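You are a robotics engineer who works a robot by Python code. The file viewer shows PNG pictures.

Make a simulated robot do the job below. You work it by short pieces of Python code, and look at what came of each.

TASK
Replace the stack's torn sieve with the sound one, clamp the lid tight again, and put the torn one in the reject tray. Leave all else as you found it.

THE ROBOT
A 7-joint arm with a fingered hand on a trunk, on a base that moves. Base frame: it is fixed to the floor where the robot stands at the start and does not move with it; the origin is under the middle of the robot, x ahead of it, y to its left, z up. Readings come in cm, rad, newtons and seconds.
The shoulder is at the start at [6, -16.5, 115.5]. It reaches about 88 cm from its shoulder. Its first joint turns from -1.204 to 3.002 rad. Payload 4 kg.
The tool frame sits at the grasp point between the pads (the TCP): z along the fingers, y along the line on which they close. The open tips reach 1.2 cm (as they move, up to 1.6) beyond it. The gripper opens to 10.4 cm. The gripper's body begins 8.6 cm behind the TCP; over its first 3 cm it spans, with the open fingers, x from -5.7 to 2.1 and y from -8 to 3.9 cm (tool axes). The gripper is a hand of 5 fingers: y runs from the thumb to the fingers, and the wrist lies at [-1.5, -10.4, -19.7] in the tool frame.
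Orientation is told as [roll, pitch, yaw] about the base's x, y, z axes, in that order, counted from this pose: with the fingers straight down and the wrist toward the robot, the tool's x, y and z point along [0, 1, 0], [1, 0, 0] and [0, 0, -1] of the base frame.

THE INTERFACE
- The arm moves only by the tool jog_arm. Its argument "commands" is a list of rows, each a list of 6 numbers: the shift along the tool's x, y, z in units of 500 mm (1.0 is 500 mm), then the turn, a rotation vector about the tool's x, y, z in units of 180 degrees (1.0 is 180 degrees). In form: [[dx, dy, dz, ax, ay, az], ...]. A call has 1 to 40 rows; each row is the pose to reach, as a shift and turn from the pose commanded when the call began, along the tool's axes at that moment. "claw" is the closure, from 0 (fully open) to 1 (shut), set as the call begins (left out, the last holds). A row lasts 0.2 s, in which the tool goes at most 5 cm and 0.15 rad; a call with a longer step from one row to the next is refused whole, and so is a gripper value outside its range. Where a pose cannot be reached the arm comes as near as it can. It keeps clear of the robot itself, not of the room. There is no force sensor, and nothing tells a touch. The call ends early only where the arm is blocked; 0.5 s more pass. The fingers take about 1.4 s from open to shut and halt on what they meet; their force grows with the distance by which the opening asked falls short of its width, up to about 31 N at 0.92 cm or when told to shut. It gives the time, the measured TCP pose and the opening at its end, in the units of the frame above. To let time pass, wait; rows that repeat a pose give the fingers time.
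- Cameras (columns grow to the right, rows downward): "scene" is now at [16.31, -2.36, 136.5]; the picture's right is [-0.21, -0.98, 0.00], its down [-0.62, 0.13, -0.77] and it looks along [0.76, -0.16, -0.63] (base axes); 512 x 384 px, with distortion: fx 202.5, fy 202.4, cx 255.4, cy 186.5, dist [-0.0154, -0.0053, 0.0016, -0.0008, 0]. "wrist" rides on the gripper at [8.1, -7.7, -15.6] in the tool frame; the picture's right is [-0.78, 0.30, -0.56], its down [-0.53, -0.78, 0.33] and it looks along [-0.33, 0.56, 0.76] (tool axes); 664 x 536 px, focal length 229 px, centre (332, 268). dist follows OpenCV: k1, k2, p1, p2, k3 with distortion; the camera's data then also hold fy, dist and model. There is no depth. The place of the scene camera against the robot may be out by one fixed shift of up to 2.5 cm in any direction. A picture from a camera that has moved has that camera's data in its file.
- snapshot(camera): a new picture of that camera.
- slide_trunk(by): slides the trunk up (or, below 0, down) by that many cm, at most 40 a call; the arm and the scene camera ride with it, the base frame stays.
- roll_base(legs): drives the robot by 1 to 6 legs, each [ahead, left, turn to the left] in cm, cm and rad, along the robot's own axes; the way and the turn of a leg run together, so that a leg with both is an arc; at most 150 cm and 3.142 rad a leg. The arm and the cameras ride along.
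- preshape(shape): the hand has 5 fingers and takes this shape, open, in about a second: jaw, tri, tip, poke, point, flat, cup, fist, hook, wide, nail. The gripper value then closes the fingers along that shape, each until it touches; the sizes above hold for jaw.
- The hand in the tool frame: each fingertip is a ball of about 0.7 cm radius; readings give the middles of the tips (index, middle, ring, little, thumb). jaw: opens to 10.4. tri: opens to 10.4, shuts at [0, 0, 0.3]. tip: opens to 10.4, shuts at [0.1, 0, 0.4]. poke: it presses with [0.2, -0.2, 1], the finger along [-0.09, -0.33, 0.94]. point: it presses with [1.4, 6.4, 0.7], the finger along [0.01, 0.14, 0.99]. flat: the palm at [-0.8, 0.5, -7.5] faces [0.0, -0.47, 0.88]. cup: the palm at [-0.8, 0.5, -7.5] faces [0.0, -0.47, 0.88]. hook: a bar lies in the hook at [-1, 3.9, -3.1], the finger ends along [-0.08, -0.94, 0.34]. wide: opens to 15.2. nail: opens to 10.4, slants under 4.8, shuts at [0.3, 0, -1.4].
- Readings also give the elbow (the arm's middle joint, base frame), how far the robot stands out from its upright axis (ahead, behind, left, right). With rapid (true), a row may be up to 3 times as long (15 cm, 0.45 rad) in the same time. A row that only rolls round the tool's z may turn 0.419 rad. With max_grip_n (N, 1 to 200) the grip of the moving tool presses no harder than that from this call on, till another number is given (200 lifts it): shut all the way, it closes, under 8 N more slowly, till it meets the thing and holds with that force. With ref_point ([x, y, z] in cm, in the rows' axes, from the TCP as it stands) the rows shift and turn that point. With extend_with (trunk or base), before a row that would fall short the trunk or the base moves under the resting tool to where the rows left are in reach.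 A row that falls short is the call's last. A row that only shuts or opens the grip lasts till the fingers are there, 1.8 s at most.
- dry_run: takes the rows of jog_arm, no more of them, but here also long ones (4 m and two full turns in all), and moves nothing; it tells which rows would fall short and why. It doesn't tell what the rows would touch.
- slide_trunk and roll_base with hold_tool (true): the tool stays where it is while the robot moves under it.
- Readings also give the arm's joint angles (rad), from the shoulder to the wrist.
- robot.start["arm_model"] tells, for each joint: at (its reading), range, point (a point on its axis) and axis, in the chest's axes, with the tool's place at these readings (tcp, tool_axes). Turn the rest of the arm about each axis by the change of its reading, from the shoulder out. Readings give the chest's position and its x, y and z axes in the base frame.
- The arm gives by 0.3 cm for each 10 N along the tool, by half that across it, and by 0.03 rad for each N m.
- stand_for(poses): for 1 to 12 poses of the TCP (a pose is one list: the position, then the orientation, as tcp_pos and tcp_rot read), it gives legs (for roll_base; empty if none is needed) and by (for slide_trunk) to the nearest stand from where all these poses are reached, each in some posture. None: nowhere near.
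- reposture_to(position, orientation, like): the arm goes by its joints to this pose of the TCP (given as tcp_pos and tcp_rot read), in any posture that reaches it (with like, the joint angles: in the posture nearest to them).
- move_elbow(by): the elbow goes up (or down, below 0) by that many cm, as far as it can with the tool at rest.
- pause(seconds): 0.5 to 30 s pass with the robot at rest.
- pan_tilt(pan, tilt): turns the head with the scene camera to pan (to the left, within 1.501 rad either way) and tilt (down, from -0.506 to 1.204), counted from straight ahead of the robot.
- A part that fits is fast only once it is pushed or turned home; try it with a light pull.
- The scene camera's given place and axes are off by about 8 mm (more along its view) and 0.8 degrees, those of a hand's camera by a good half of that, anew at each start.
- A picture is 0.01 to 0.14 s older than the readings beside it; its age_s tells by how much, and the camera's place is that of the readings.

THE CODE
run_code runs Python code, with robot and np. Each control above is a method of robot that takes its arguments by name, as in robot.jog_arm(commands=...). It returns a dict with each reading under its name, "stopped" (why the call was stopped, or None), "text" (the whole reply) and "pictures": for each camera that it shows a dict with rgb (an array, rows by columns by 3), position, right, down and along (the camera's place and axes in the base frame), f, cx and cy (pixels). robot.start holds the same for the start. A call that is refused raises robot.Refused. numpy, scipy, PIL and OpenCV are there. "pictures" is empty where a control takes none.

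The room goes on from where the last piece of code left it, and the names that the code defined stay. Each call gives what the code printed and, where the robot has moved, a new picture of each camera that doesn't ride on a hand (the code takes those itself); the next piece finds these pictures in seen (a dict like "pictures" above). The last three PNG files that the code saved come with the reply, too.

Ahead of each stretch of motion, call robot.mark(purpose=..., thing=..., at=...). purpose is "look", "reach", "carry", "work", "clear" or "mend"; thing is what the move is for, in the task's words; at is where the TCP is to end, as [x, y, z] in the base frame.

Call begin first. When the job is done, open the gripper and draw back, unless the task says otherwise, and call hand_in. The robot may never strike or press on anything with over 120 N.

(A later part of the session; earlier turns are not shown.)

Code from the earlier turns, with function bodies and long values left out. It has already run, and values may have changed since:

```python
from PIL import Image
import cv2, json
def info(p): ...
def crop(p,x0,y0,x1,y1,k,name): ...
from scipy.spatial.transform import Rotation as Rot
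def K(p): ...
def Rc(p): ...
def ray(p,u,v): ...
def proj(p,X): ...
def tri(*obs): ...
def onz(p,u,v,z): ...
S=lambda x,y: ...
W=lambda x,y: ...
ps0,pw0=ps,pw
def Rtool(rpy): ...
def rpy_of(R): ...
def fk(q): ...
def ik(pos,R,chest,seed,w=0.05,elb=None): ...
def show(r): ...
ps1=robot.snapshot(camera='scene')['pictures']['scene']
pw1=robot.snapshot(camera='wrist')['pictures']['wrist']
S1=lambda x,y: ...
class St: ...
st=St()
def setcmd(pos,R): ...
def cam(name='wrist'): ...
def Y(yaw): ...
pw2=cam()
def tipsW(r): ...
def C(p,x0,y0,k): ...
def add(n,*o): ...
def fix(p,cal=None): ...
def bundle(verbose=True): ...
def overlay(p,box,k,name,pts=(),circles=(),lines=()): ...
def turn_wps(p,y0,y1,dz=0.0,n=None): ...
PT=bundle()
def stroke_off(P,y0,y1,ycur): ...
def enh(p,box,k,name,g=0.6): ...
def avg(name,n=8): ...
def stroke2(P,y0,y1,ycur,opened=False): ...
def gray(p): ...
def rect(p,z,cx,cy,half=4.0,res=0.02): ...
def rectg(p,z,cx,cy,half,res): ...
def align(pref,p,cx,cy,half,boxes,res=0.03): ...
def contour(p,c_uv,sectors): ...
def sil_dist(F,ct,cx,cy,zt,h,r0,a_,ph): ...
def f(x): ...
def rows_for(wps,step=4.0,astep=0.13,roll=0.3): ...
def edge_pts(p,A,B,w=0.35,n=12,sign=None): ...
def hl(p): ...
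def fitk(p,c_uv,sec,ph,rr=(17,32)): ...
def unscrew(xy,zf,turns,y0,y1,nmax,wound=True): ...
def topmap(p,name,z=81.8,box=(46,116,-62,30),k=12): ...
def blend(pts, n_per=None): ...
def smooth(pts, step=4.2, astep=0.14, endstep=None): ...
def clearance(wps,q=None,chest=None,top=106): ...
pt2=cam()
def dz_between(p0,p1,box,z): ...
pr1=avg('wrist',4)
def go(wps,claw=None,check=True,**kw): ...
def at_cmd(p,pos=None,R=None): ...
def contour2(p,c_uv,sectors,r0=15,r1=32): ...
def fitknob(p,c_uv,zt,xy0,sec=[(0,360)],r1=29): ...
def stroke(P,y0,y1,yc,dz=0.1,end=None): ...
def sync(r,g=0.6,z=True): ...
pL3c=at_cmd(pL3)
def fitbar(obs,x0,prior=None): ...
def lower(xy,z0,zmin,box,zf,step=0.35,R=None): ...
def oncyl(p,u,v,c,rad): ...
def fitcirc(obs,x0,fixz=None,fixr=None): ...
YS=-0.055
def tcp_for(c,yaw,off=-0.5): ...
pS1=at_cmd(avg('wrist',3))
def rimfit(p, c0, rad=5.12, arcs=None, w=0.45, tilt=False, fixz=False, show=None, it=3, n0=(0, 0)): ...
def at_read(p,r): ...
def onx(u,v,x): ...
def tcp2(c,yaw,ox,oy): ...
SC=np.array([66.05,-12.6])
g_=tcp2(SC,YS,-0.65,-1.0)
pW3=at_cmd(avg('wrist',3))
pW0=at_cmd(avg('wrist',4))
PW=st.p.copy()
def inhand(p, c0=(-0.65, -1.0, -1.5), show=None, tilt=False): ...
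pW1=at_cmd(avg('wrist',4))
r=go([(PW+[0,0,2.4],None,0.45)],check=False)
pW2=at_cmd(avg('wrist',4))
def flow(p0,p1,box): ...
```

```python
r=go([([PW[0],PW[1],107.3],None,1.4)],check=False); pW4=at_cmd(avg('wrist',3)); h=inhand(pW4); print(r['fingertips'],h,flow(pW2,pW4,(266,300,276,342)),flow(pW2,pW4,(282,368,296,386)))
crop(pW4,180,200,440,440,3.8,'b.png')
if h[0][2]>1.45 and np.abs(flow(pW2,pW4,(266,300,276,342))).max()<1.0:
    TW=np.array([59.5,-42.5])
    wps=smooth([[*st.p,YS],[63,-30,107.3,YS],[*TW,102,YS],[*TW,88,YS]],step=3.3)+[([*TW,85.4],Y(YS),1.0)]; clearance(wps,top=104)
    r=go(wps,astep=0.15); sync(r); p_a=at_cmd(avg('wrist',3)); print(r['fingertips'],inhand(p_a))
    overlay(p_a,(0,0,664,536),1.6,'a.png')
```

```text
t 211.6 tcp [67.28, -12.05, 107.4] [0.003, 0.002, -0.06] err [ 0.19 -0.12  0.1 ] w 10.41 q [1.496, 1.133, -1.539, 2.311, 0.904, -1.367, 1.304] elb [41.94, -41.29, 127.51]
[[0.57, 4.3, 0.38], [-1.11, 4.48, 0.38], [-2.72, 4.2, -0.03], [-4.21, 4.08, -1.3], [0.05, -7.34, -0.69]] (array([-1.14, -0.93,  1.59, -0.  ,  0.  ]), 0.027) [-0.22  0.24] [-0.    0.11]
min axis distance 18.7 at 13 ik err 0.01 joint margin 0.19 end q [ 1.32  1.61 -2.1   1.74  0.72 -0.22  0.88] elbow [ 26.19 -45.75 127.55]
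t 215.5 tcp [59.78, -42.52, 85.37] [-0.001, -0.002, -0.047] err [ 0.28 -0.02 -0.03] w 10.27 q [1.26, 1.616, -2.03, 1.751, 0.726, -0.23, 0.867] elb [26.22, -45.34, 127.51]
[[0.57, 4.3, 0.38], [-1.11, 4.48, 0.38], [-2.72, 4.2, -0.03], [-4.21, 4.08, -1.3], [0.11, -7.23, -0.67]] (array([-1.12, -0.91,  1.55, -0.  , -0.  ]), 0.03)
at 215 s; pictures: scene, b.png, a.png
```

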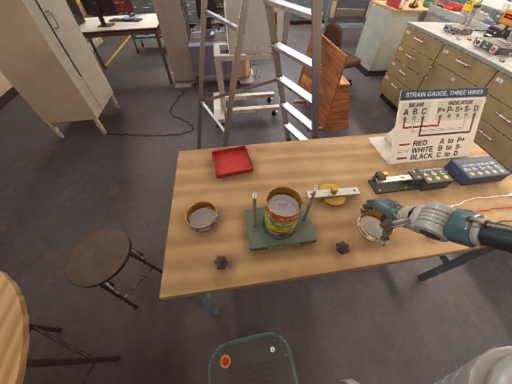

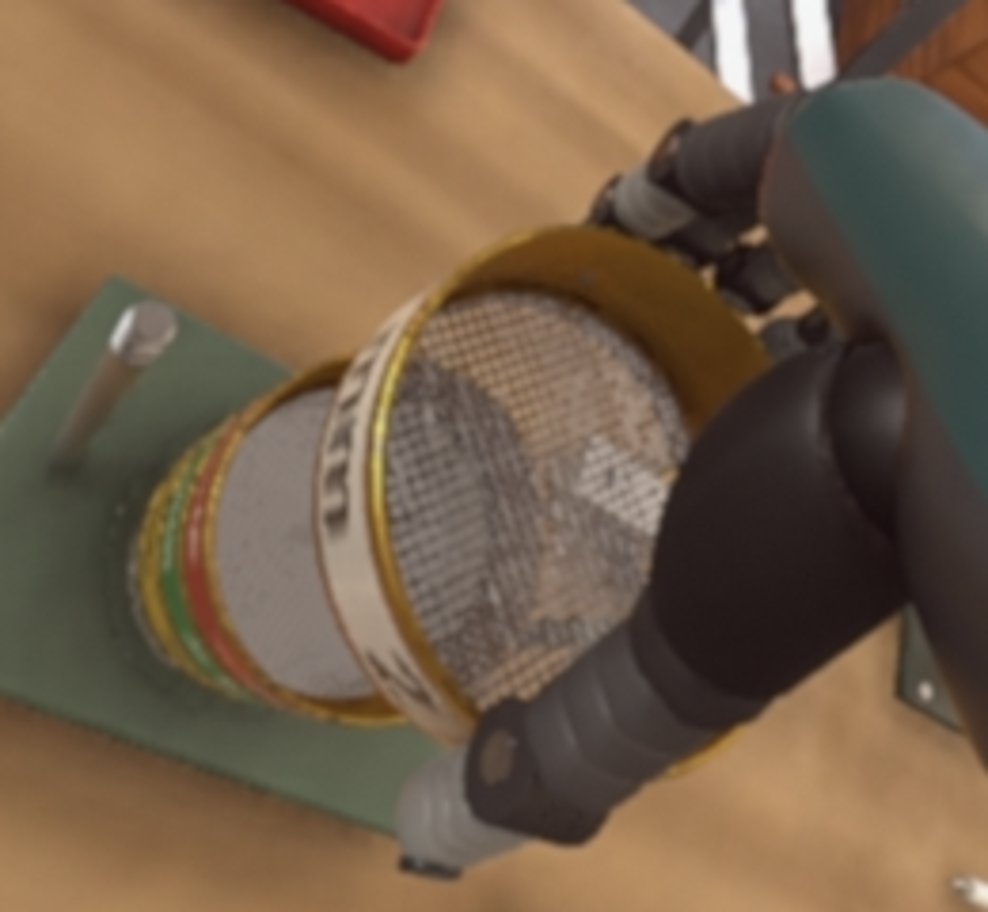

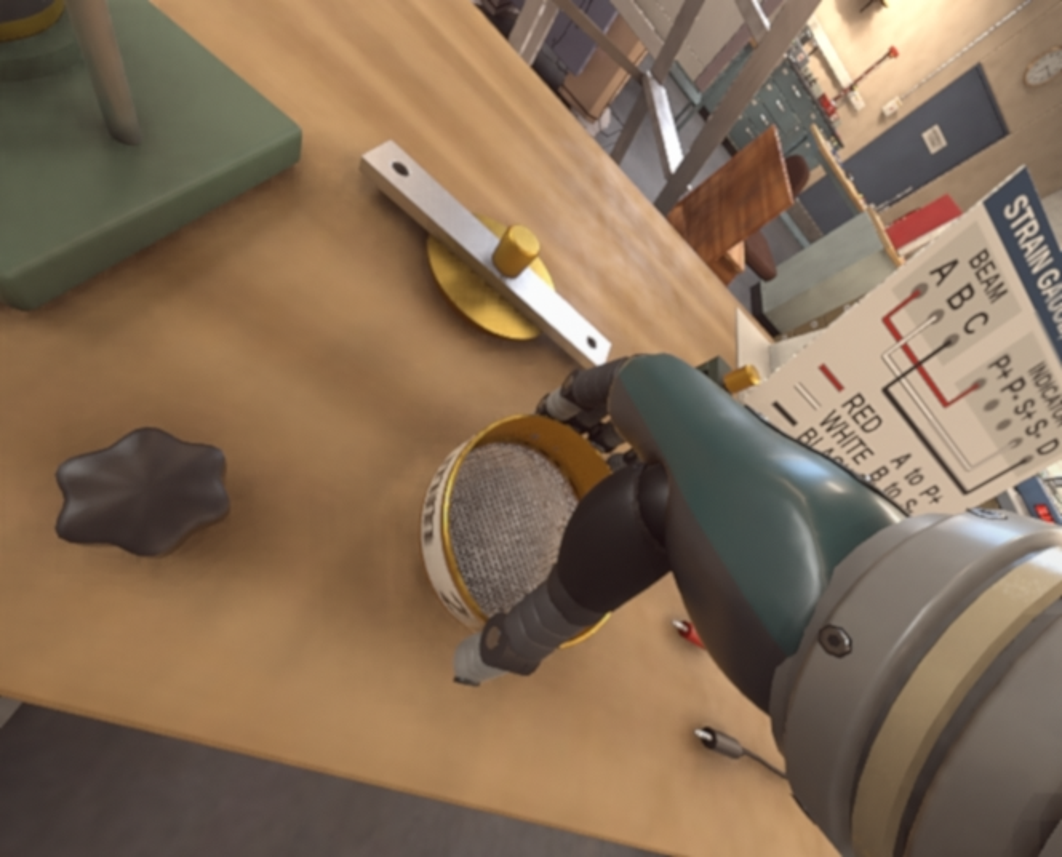

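```python
zc=lower(st.p[:2].copy(),84.7,83.9,(215,80,390,225),84); print(zc); p_b=avg('wrist',3); print(inhand(p_b))
if zc:
    setW=dict(p=np.r_[st.p[:2],zc],yaw=YS)
    robot.mark(purpose='clear',thing='top sieve',at=[*st.p[:2],91])
    r=go([(setW['p'],None)],claw=0.04,check=False); print(r['fingertips']); pWt=at_cmd(avg('wrist',3)); print(inhand(pWt))
    crop(pWt,200,200,440,440,3.8,'a.png')
sS2=avg('scene',8); enh(sS2,(250,175,320,245),14,'b.png',1)
```

```text
cmd 84.7 read [59.7, -42.5, 84.63] [-0.001, -0.004, -0.049] moved -0.634 of -0.68
cmd 84.35 read [59.61, -42.56, 84.37] [-0.001, -0.002, -0.047] moved -0.491 of -0.35
cmd 84.0 read [59.64, -42.53, 84.35] [-0.001, -0.007, -0.05] moved -0.043 of -0.35
84.307
(array([-1.27, -0.87,  1.86, -0.  ,  0.  ]), 0.019)
t 218.0 tcp [59.52, -42.42, 84.45] [-0.002, -0.002, -0.049] err [-0.15  0.09  0.14] w 11.06 q [1.253, 1.592, -2.058, 1.73, 0.597, -0.209, 1.004] elb [26.65, -45.46, 127.17]
[[0.72, 4.7, 0.38], [-1.08, 4.89, 0.52], [-2.68, 4.64, -0.04], [-4.25, 4.45, -1.31], [0.07, -7.74, -0.8]]
(array([-1.22, -0.96,  1.75, -0.  , -0.  ]), 0.032)
at 218 s; pictures: scene, a.png, b.png
```

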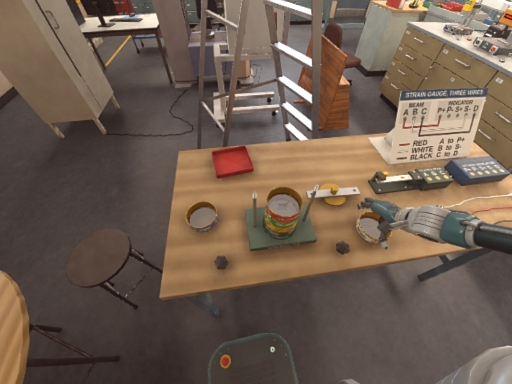

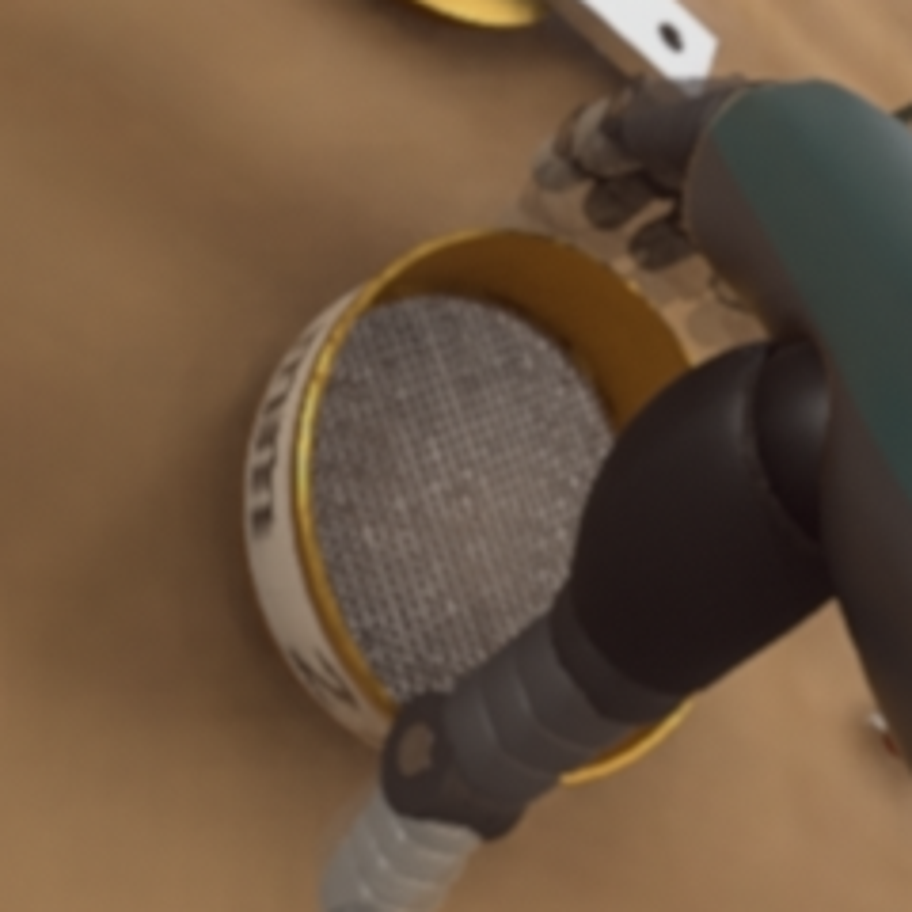

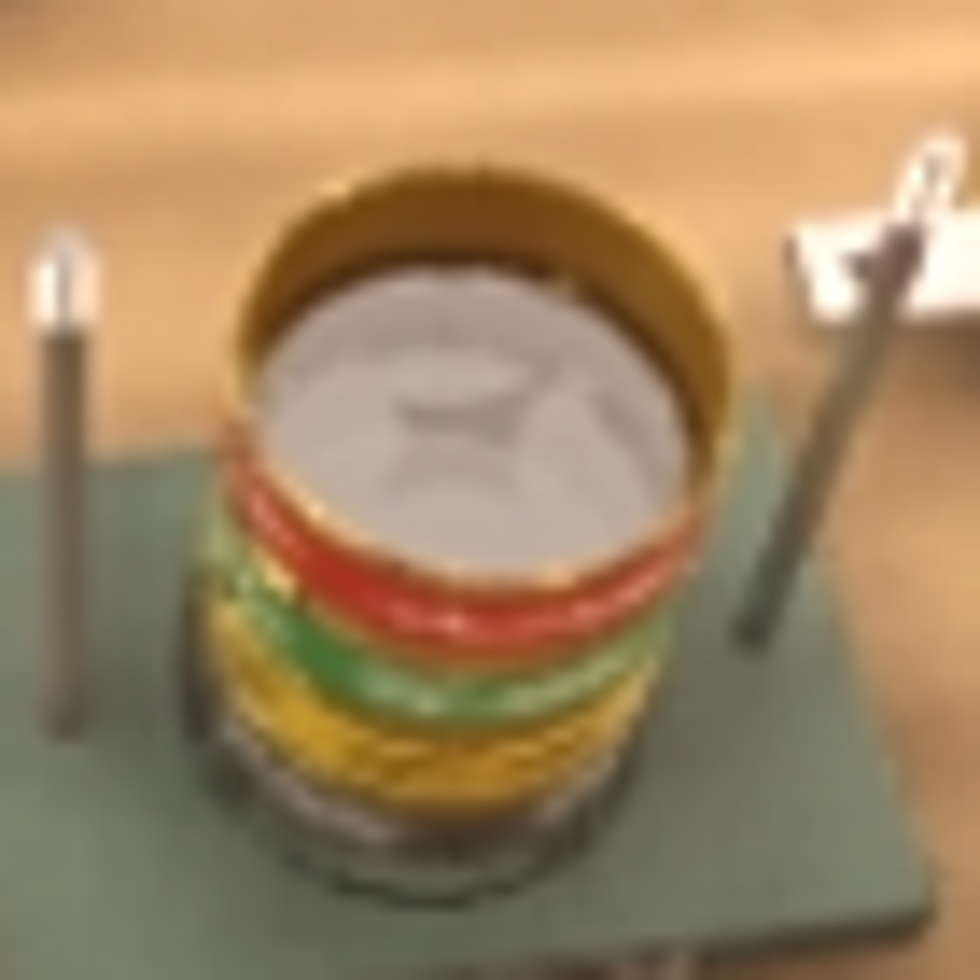

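```python
g_=tcp2(SC,YS,-0.7,-1.0)
robot.mark(purpose='reach',thing='torn sieve',at=[*g_,96.3])
wps=smooth([[*st.p,YS],[st.p[0],st.p[1],92,YS],[62,-36,106,YS],[*g_,107,YS],[*g_,101,YS]]); clearance(wps,top=104)
r=go(wps,astep=0.15); sync(r); pR1=at_cmd(avg('wrist',3))
print(rimfit(pR1,[*SC,97.9],rad=5.2,arcs=[(-110,170)]),rimfit(pS1,[*SC,101.1],rad=5.2,arcs=[(-110,170)]))
overlay(pR1,(200,230,420,430),4.5,'a.png',circles=[([*SC,97.9],5.2)])
overlay(pR1,(180,100,340,240),6,'b.png',pts=[PT[k] for k in ('tBL','tBR','tFL','tFR')])
overlay(pt2,(395,115,485,225),9,'c.png',pts=[PT[k] for k in ('tBL','tBR','tFL','tFR')])
print('leg foot',onz(fix(ps1),216,313,0),'base front',onz(fix(ps1),250,334,18))
```

```text
min axis distance 14.3 at 12 ik err 0.02 joint margin 0.2 end q [ 1.34  1.11 -1.59  2.27  0.72 -1.28  1.35] elbow [ 42.44 -41.4  124.48]
t 222.2 tcp [67.07, -12.07, 101.02] [0.0, -0.002, -0.059] err [-0.02 -0.11  0.02] w 14.48 q [1.377, 1.117, -1.648, 2.278, 0.7, -1.265, 1.379] elb [42.52, -41.03, 125.56]
(array([ 66.02, -12.56,  98.01,  -0.  ,  -0.  ]), 0.035) (array([ 66.2 , -12.67, 101.03,  -0.  ,  -0.  ]), 0.027)
leg foot [55.43 21.76  0.  ] base front [40.28  3.26 18.  ]
at 222 s; pictures: scene, a.png, b.png, c.png
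```

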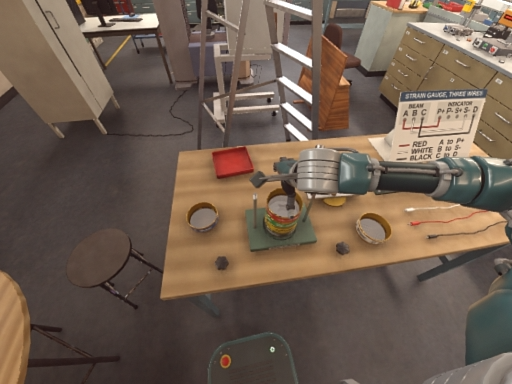

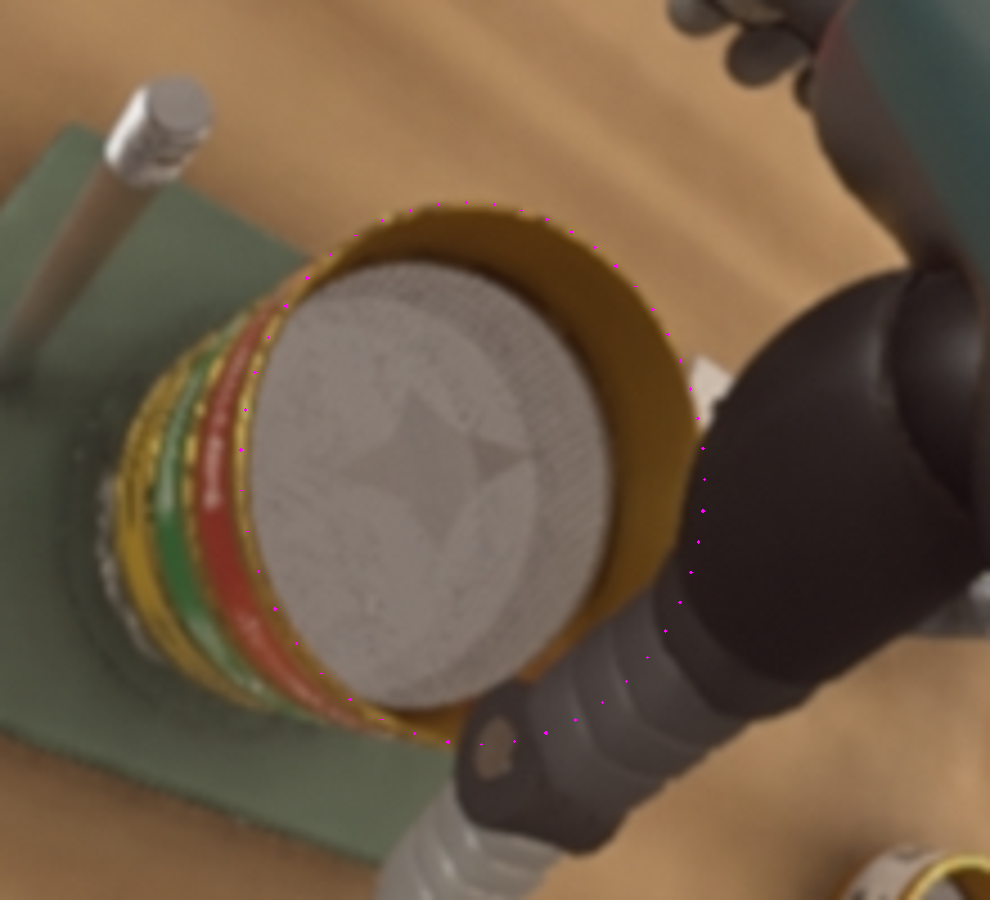

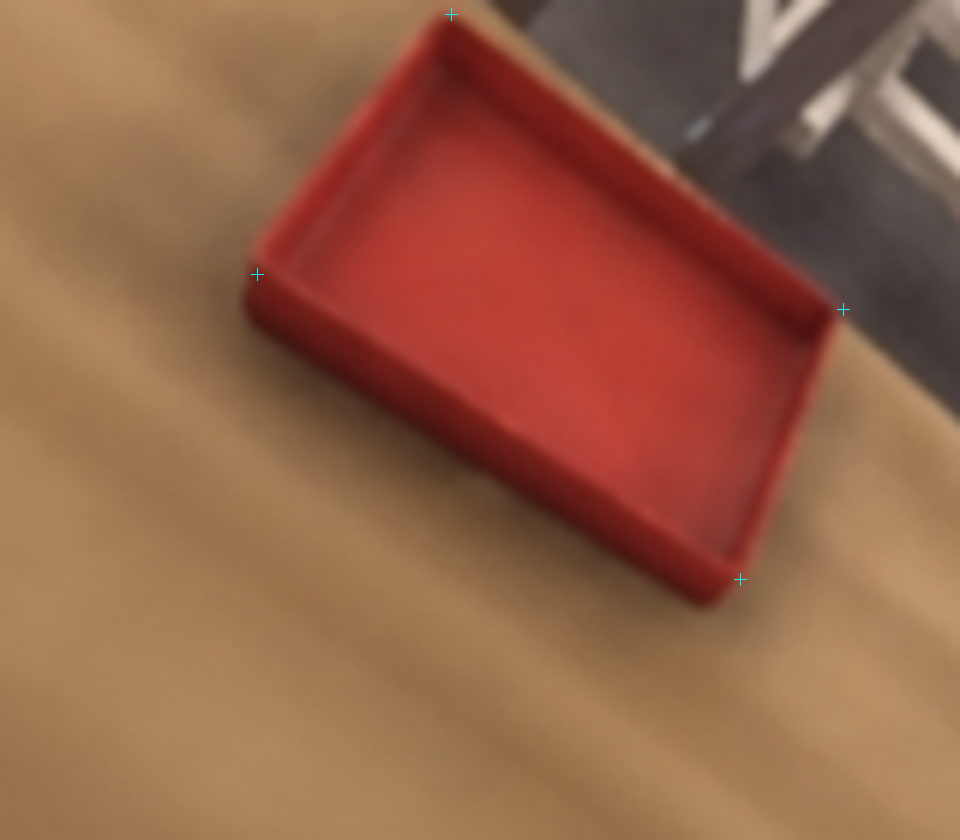

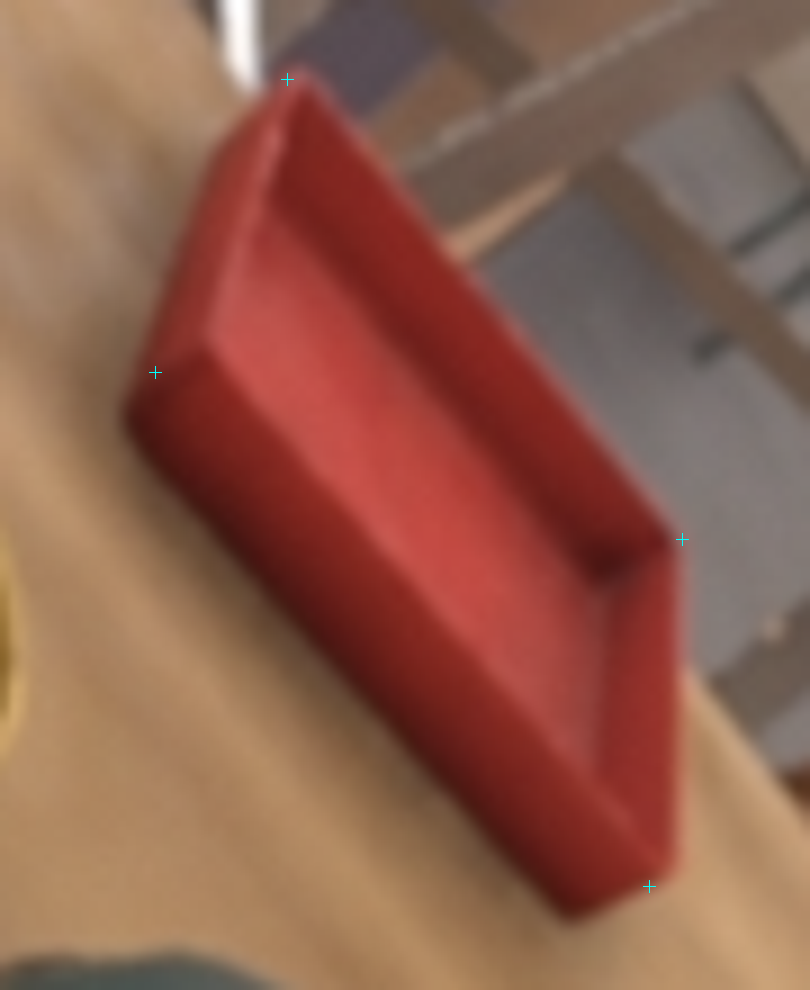

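```python
b_=C(fix(pR1),180,100,6); c_=C(fix(pt2),395,115,9); t_=C(fix(pw2),190,130,9)
TR={}
for n,o in dict(BL=(b_(449,15),c_(303,70),t_(178,118)),BR=(b_(838,311),c_(680,540),t_(797,355)),FL=(b_(254,254),c_(203,345),t_(101,612)),FR=(b_(742,572),c_(677,870),t_(800,805))).items():
    TR[n]=tri(*o)[0]; print(n,tri(*o))
print('bottom FL',tri(b_(245,312),c_(122,420)),'FR',tri(b_(708,610),c_(575,925)))
r=go([([*g_,96.3],Y(YS),1.3)],check=False); sync(r,0.4); pR2=at_cmd(avg('wrist',3))
r=go([(st.p,None)],claw=1.0,max_grip_n=16); print(r['fingertips']); pR3=at_cmd(avg('wrist',4)); PR=st.p.copy(); RR=st.R.copy()
robot.mark(purpose='carry',thing='torn sieve',at=[101,0,84.8])
r=go([(PR+[0,0,1.2],None,0.3)],check=False); print(r['fingertips']); pR4=at_cmd(avg('wrist',4))
print(inhand(pR2),inhand(pR3),inhand(pR4))
crop(pR3,200,170,440,440,3.6,'a.png'); crop(pR4,200,170,440,440,3.6,'b.png')
```

```text
BL (array([106.77,   7.74,  84.45]), [0.14, 0.06, 0.09])
BR (array([107.91,  -7.67,  84.47]), [0.08, 0.02, 0.07])
FL (array([92.68,  6.9 , 84.23]), [0.07, 0.08, 0.09])
FR (array([93.36, -8.69, 84.64]), [0.03, 0.08, 0.06])
bottom FL (array([92.5 ,  6.74, 82.25]), [0.01, 0.01]) FR (array([93.31, -8.64, 82.39]), [0.0, 0.0])
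t 223.6 tcp [67.19, -11.81, 96.37] [0.0, 0.0, -0.057] err [0.1  0.15 0.07] w 14.48 q [1.272, 1.087, -1.681, 2.222, 0.569, -1.206, 1.428] elb [42.72, -40.6, 123.38]
t 226.3 tcp [67.14, -11.82, 96.42] [0.0, 0.0, -0.057] err [0.01 0.08 0.09] w 11.38 q [1.272, 1.087, -1.681, 2.222, 0.571, -1.206, 1.426] elb [42.72, -40.6, 123.38]
[[0.56, 4.31, 0.4], [-1.03, 4.62, 0.38], [-2.81, 4.2, -0.01], [-4.26, 3.78, -1.15], [-0.04, -8.11, -1.22]]
t 227.7 tcp [67.37, -11.97, 97.54] [0.0, -0.002, -0.059] err [ 0.24 -0.07  0.01] w 9.26 q [1.29, 1.096, -1.665, 2.239, 0.597, -1.222, 1.415] elb [42.72, -40.5, 123.85]
[[0.73, 3.93, 0.37], [-1.08, 4.29, 0.34], [-2.69, 3.86, 0.03], [-4.24, 3.67, -1.16], [-0.06, -6.9, -0.29]]
(array([-1.04, -0.71,  1.66,  0.  , -0.  ]), 0.034) (array([-1.29, -0.77,  1.66, -0.  , -0.  ]), 0.023) (array([-1.43, -0.69,  1.68, -0.  ,  0.  ]), 0.03)
at 228 s; pictures: scene, a.png, b.png
```

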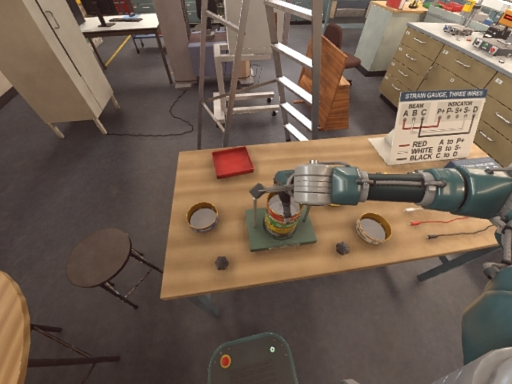

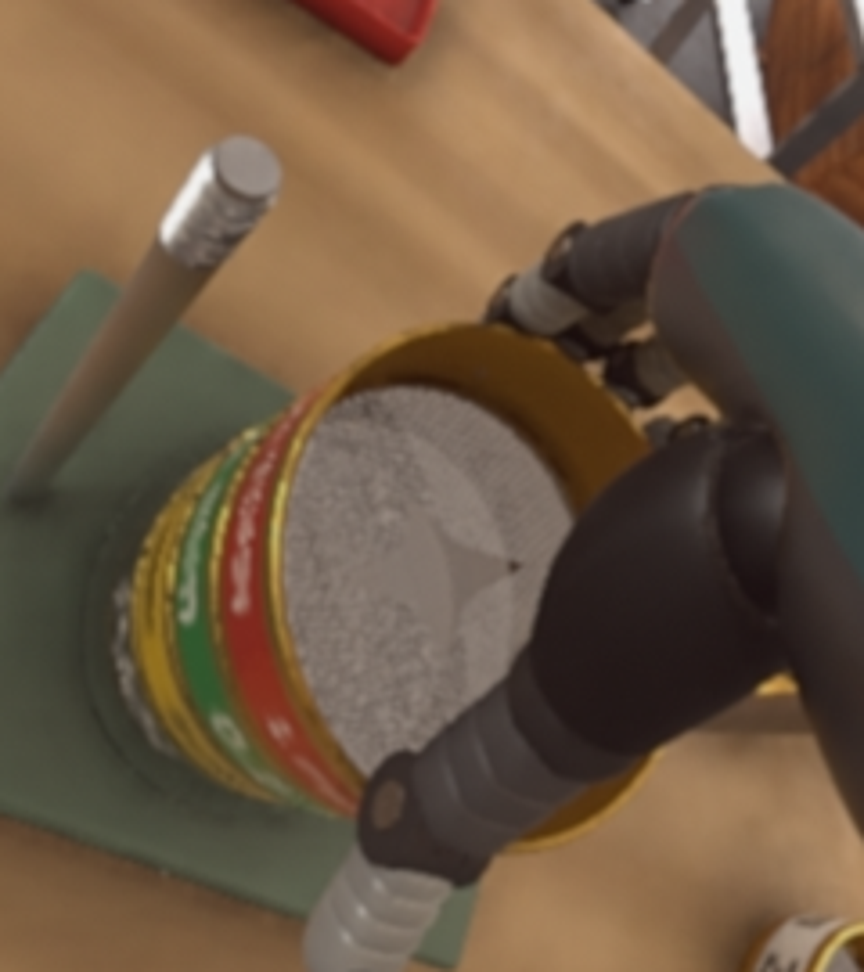

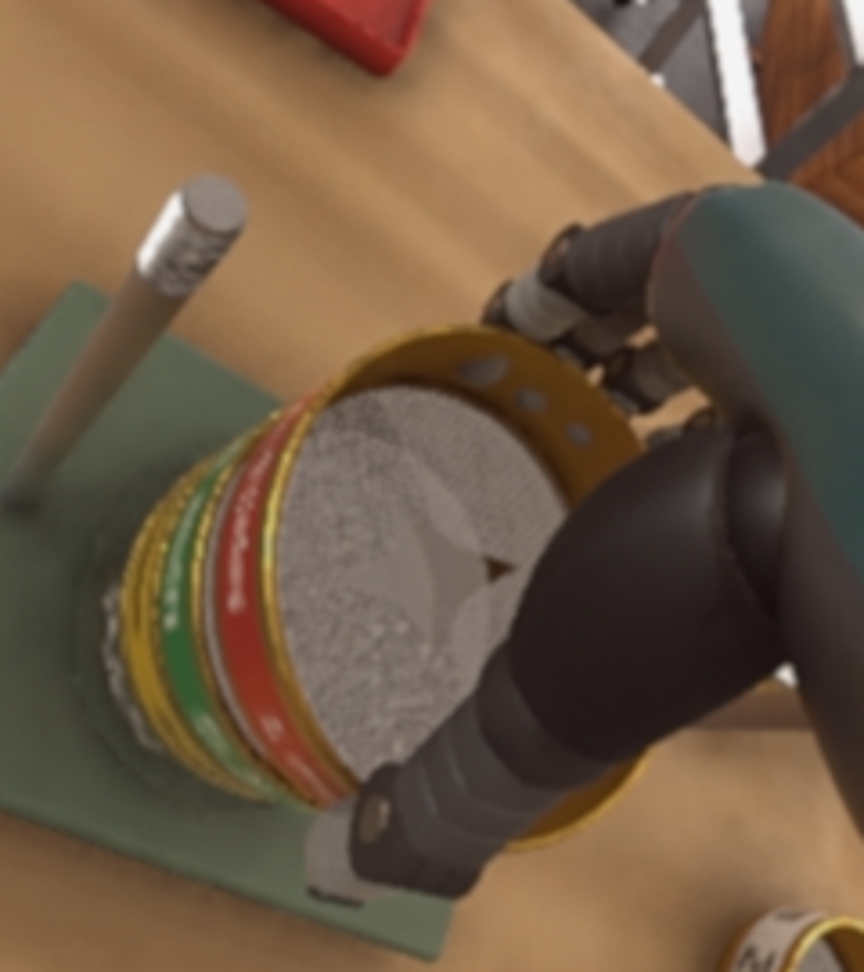

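```python
print(st.r['text'][-900:])
sb=avg('scene',4); crop(sb,150,270,350,384,5,'a.png')
for z in (10,20,28):
    print(z,[onz(fix(sb),u,v,z)[:2] for u,v in [(207,380),(210,358),(225,340),(268,332),(287,340),(299,380)]])
o1=fix(pw0);o2=fix(pw1);o3=fix(pt2)
print('estop',tri((fix(sb),225,361),(o3,152/1.6,694/1.6)),'lamp',tri((fix(sb),272.5,349),(o3,301/1.6,765/1.6)))
print('leg foot',tri((fix(ps1),216,313),(o1,337/1.5,440/1.5),(o3,262/1.6,540/1.6)))
```

```text
clock: 227.7
tcp_pos: [67.37, -11.97, 97.54]
tcp_rot: [0.0, -0.002, -0.059]
grip_width: 9.26
shape: wide
fingertips: [[0.73, 3.93, 0.37], [-1.08, 4.29, 0.34], [-2.69, 3.86, 0.03], [-4.24, 3.67, -1.16], [-0.06, -6.9, -0.29]]
joint angles: [1.29, 1.096, -1.665, 2.239, 0.597, -1.222, 1.415]
elbow: [42.72, -40.5, 123.85]
joints allow a turn about the tool's z of: [1.745, -4.014]
trunk travel left (down, up): [-78.1, 12.9]
robot x, y, heading: [19.92, 5.37, 0.002]
stands out: [54.2, 24.0, 24.0, 52.8]
chest position: [20.26, 4.67, 128.96]
chest axes: [[1.0, 0.0, -0.0021], [0.0001, 1.0, 0.0031], [0.0021, -0.0031, 1.0]]
head pan, tilt: [-0.202, 0.901]
10 [array([26.3 , 27.46]), array([34.61, 25.4 ]), array([40.67, 16.95]), array([39.56, -6.62]), array([ 34.01, -15.86]), array([ 17.22, -17.08])]
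20 [array([26.96, 25.64]), array([34.66, 23.73]), array([40.28, 15.9 ]), array([39.25, -5.95]), array([ 34.1 , -14.51]), array([ 18.55, -15.64])]
28 [array([27.49, 24.18]), array([34.7 , 22.39]), array([39.97, 15.05]), array([39.  , -5.41]), array([ 34.18, -13.43]), array([ 19.61, -14.49])]
estop (array([32.29, 16.29, 23.62]), [0.11, 0.11]) lamp (array([32.22, -6.29, 23.52]), [0.05, 0.05])
leg foot (array([55.06, 21.54,  1.64]), [0.14, 0.31, 0.37])
at 228 s; pictures: a.png
```

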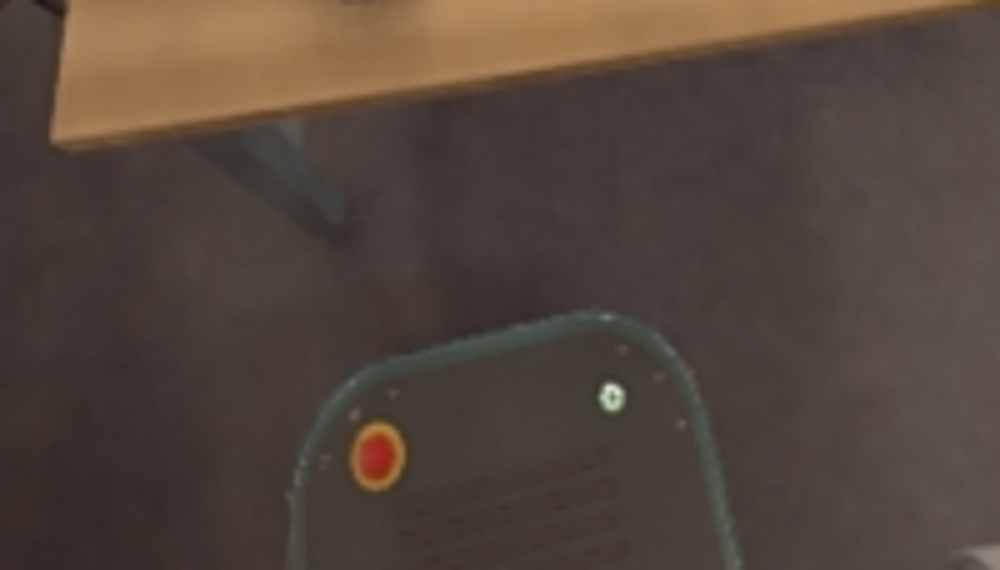

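```python
_ik=ik
CH={'R':np.eye(3)}
def ik(pos,R,chest,seed,w=0.05,elb=None):
    Rc_=CH['R']; q,e,pts=_ik(Rc_.T@(pos-chest)+chest,Rc_.T@R,chest,seed,w,elb); return q,e,(pts-chest)@Rc_.T+chest
CH['R']=Rot.from_euler('z',0.4).as_matrix()
q,e,pts=ik(np.array([99.9,-0.2,84.7]),Y(0.8),np.array([25.2,6.0,129]),np.array([1.2,0.6,-1.6,1.0,1.5,-0.7,0]),w=0.3); print(q,e,pts[3],pts[5])
r=go([([PR[0],PR[1],108.0],None,2.2)],check=False); pR5=at_cmd(avg('wrist',3)); h=inhand(pR5); print(r['fingertips'],h)
if e<0.1 and h[0][2]>1.45:
    r0_=r; r=robot.roll_base(legs=[[5,0,0.4]]); show(r); st.r=r; setcmd(r['tcp_pos'],Rtool(r['tcp_rot'])); CH['R']=np.array(r['chest axes']).T
    pR6=at_cmd(avg('wrist',3)); print(inhand(pR6))
    overlay(pR6,(0,0,664,536),1.6,'a.png',pts=list(TR.values())+[PT['bBL'],[74,12.96,86]])
```

```text
[ 1.03  0.8  -1.35  0.84  1.78 -0.62 -0.61] 0.013090080651247183 [ 65.99 -19.52 116.42] [ 93.69  -8.72 104.44]
t 229.4 tcp [67.16, -11.92, 107.94] [0.0, -0.002, -0.059] err [ 0.03 -0.02 -0.06] w 9.5 q [1.518, 1.127, -1.541, 2.313, 0.918, -1.377, 1.304] elb [42.39, -40.94, 127.74]
[[0.73, 3.93, 0.37], [-1.16, 4.24, 0.37], [-2.69, 3.86, 0.03], [-4.24, 3.67, -1.16], [0.01, -6.88, -0.41]] (array([-1.31, -0.79,  1.39, -0.  ,  0.  ]), 0.025)
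at 229 s; pictures: scene
```

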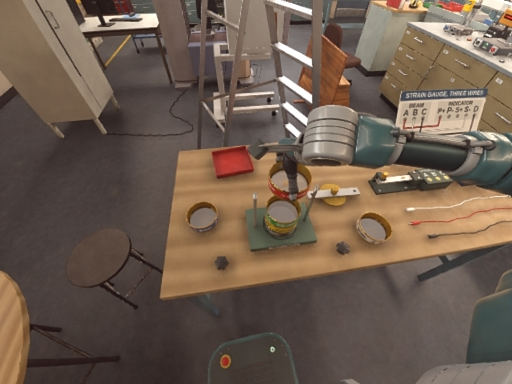

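```python
print(flow(pR4,pR5,(263,295,274,342)),flow(pR4,pR5,(271,366,296,394)),flow(pR4,pR5,(326,266,368,297)))
a_=np.hstack([p['rgb'][250:430,250:400] for p in (pR4,pR5)]); Image.fromarray(a_).resize((300*4,180*4),Image.BICUBIC).save('a.png')
```

```text
[0.04 1.25] [1.23 1.69] [-0.31  0.51]
at 229 s; pictures: a.png
```

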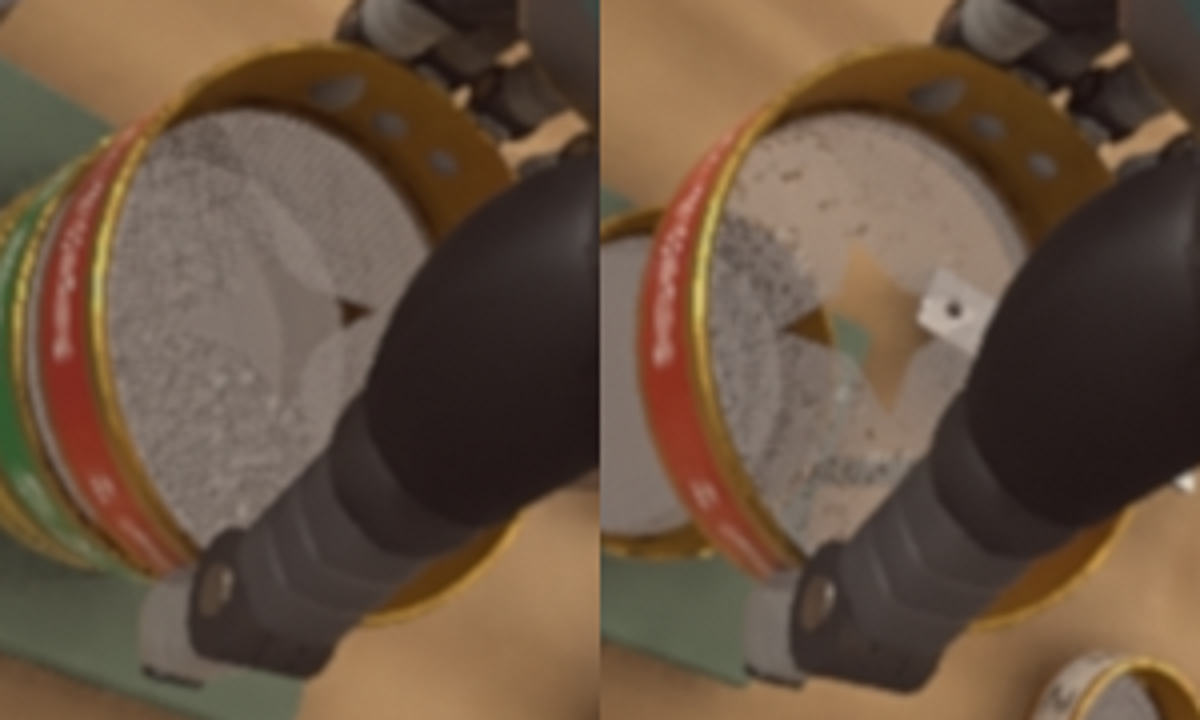

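```python
r=robot.roll_base(legs=[[5,0,0.4]]); show(r); st.r=r; setcmd(r['tcp_pos'],Rtool(r['tcp_rot'])); CH['R']=np.array(r['chest axes']).T
pR6=at_cmd(avg('wrist',3)); print(inhand(pR6),flow(pR5,pR6,(263,295,274,342)),flow(pR5,pR6,(271,366,296,394)))
overlay(pR6,(0,0,664,536),1.6,'a.png',pts=list(TR.values())+[PT['bBL'],[74,12.96,86]])
y_=r['tcp_rot'][2]; TT=tcp2([99.5,-1.6],0.8,-0.75,-1.35); print(TT)
wps=smooth([[*st.p,y_],[92,3,104,0.65],[*TT,96,0.8],[*TT,88,0.8]],step=3.3); clearance(wps,top=104)
print(robot.dry_run(commands=rows_for(wps+[([*TT,84.5],None)],astep=0.15)[0])['text'][:200])
```

```text
{'stopped': None, 'clock': 231.5, 'tcp_pos': [74.85, 9.0, 108.01], 'tcp_rot': [0.0, -0.001, 0.346], 'grip_width': 9.5, 'joint angles': [1.518, 1.127, -1.543, 2.314, 0.916, -1.377, 1.304], 'elbow': [63.46, -28.03, 127.73], 'chest position': [25.38, 5.75, 128.6], 'robot x, y, heading': [25.17, 5.89, 0.4]}
(array([-1.24, -0.76,  1.27, -0.  ,  0.  ]), 0.014) [ -3.04 -13.32] [-7.69 -0.2 ]
[99.9  -0.11]
min axis distance 14.0 at 11 ik err 0.0 joint margin 0.29 end q [ 1.13  0.87 -1.45  0.97  1.76 -0.63 -0.48] elbow [ 66.44 -21.49 118.68]
every row is in reach
fingertips at the last pose, as now bent (base frame): [[102.2, 3.1, 84.1], [103.7, 2.0, 84.0], [104.5, 0.6, 84.5], [105.6, -0.6, 85.7], [95.1, -5.1, 84.9]]
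at 231 s; pictures: scene, a.png
```

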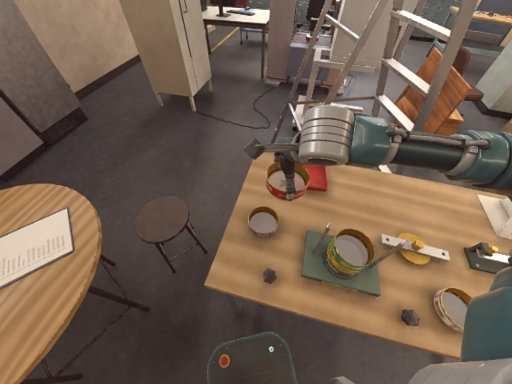

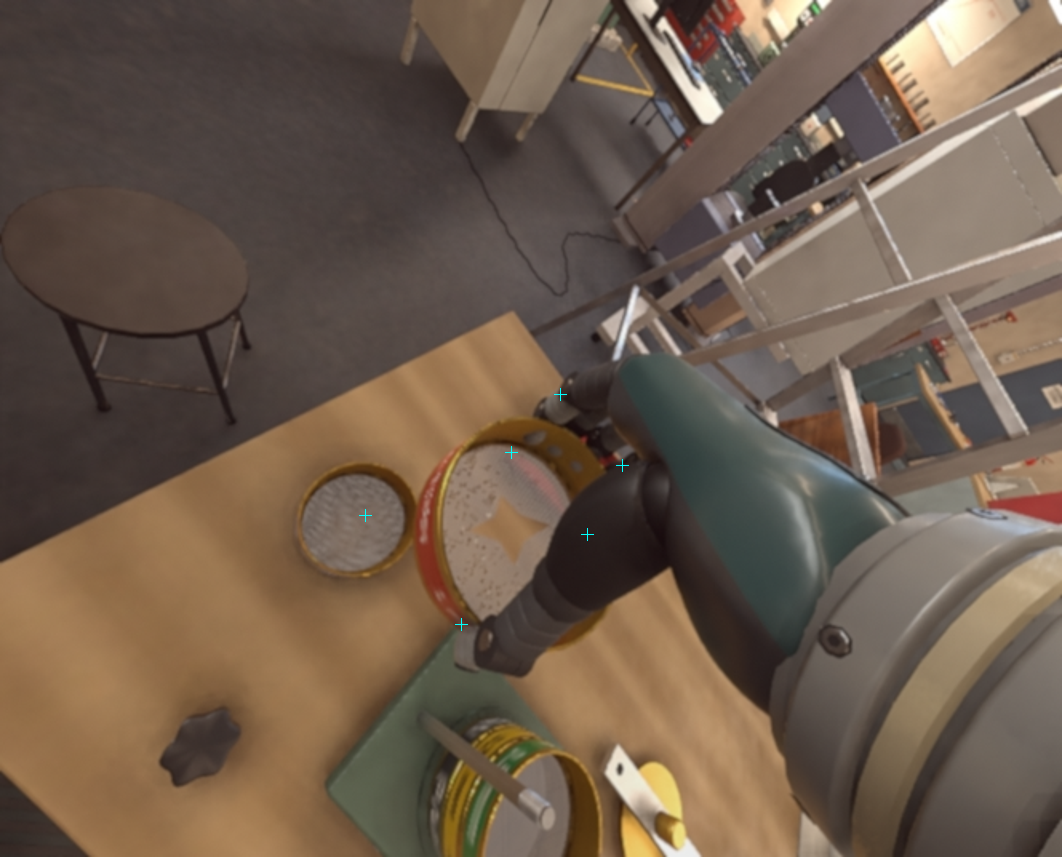

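```python
a_=np.hstack([p['rgb'][250:430,250:400] for p in (pR5,pR6)]); Image.fromarray(a_).resize((300*4,180*4),Image.BICUBIC).save('a.png')
overlay(pR6,(180,380,400,536),5,'b.png',pts=[PT['bBL'],PT['bFL'],PT['pL'],[66.5,-4.02,103.3]],circles=[([*SC,94.75],5.2)])
print(rimfit(pR6,[74.2,13.6,86],rad=5.2,arcs=[(-40,240)],w=0.8,fixz=True))
print(rimfit(pw2,[74,13,86],rad=5.2,arcs=[(0,360)],w=0.6,fixz=True),rimfit(pr1,[74,13,86],rad=5.2,arcs=[(0,360)],w=0.6,fixz=True),rimfit(pL3c,[74,13,86],rad=5.2,arcs=[(0,360)],w=0.6,fixz=True))
```

```text
(array([73.9 , 12.95, 86.  , -0.  ,  0.  ]), 0.029)
(array([73.92, 13.05, 86.  , -0.  ,  0.  ]), 0.1) (array([73.96, 12.95, 86.  , -0.  ,  0.02]), 0.034) (array([73.82, 12.86, 86.  , -0.  ,  0.  ]), 0.084)
at 231 s; pictures: a.png, b.png
```

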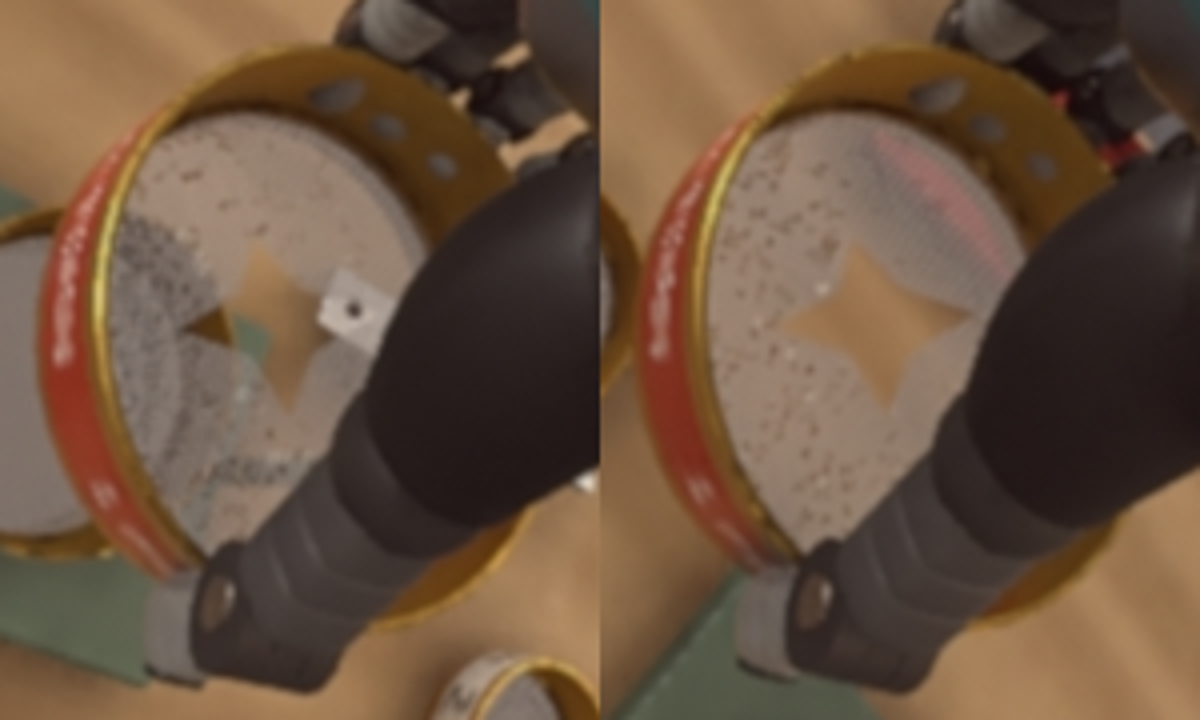

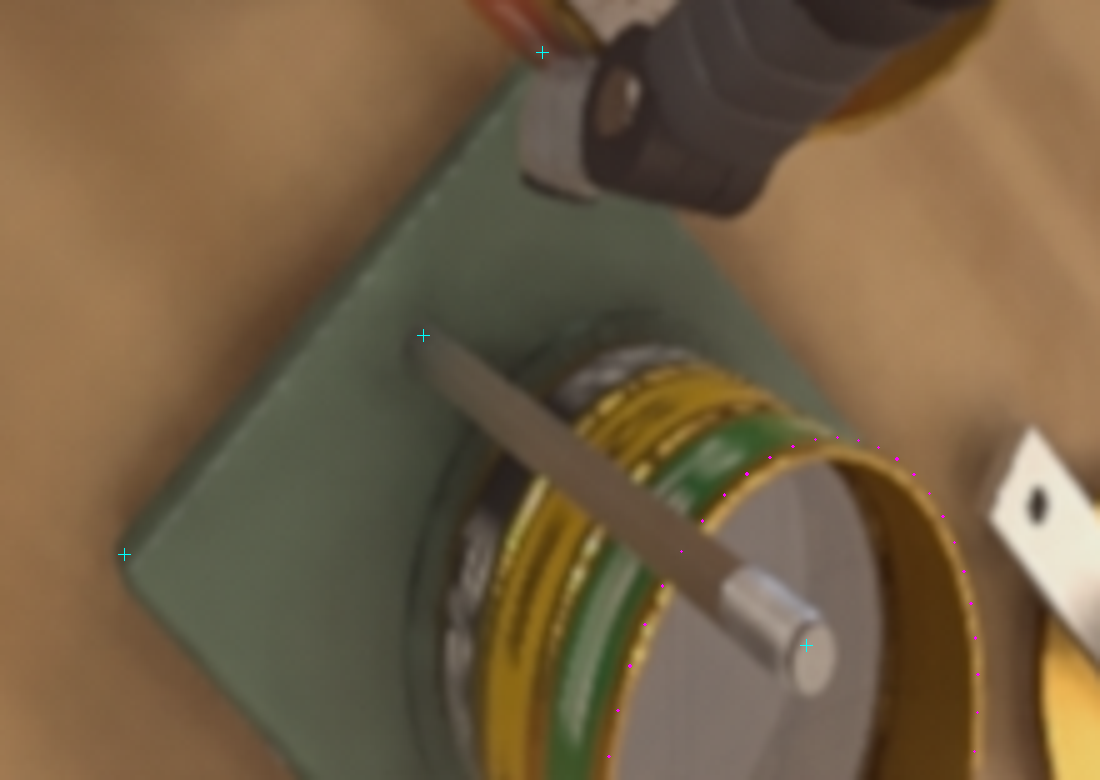

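```python
r=go(wps+[([*TT,87.4],None)],astep=0.15); sync(r); pT1=at_cmd(avg('wrist',3)); sT1=avg('scene',4); print(inhand(pT1),r['fingertips'])
cS=st.p+st.R@[-0.76,-1.3,0]; print(cS)
overlay(pT1,(180,170,440,450),3.6,'a.png',pts=list(TR.values()),circles=[([cS[0],cS[1],84.45],5.2)],lines=[(TR['FL'],TR['FR']),(TR['FL'],TR['BL']),(TR['BR'],TR['BL']),(TR['BR'],TR['FR'])])
overlay(sT1,(270,135,360,215),11,'b.png',pts=list(TR.values()))
```

```text
t 234.5 tcp [99.9, -0.2, 87.29] [0.005, -0.004, 0.802] err [-0.   -0.09 -0.11] w 9.55 q [1.129, 0.871, -1.48, 0.969, 1.796, -0.602, -0.51] elb [66.06, -21.0, 118.99]
(array([-1.23, -0.78,  1.23,  0.  ,  0.  ]), 0.014) [[0.68, 3.77, 0.35], [-1.08, 4.17, 0.58], [-2.73, 3.93, 0.08], [-4.24, 3.67, -1.16], [0.15, -7.05, -0.38]]
[99.54 -1.63 87.33]
at 235 s; pictures: scene, a.png, b.png
```

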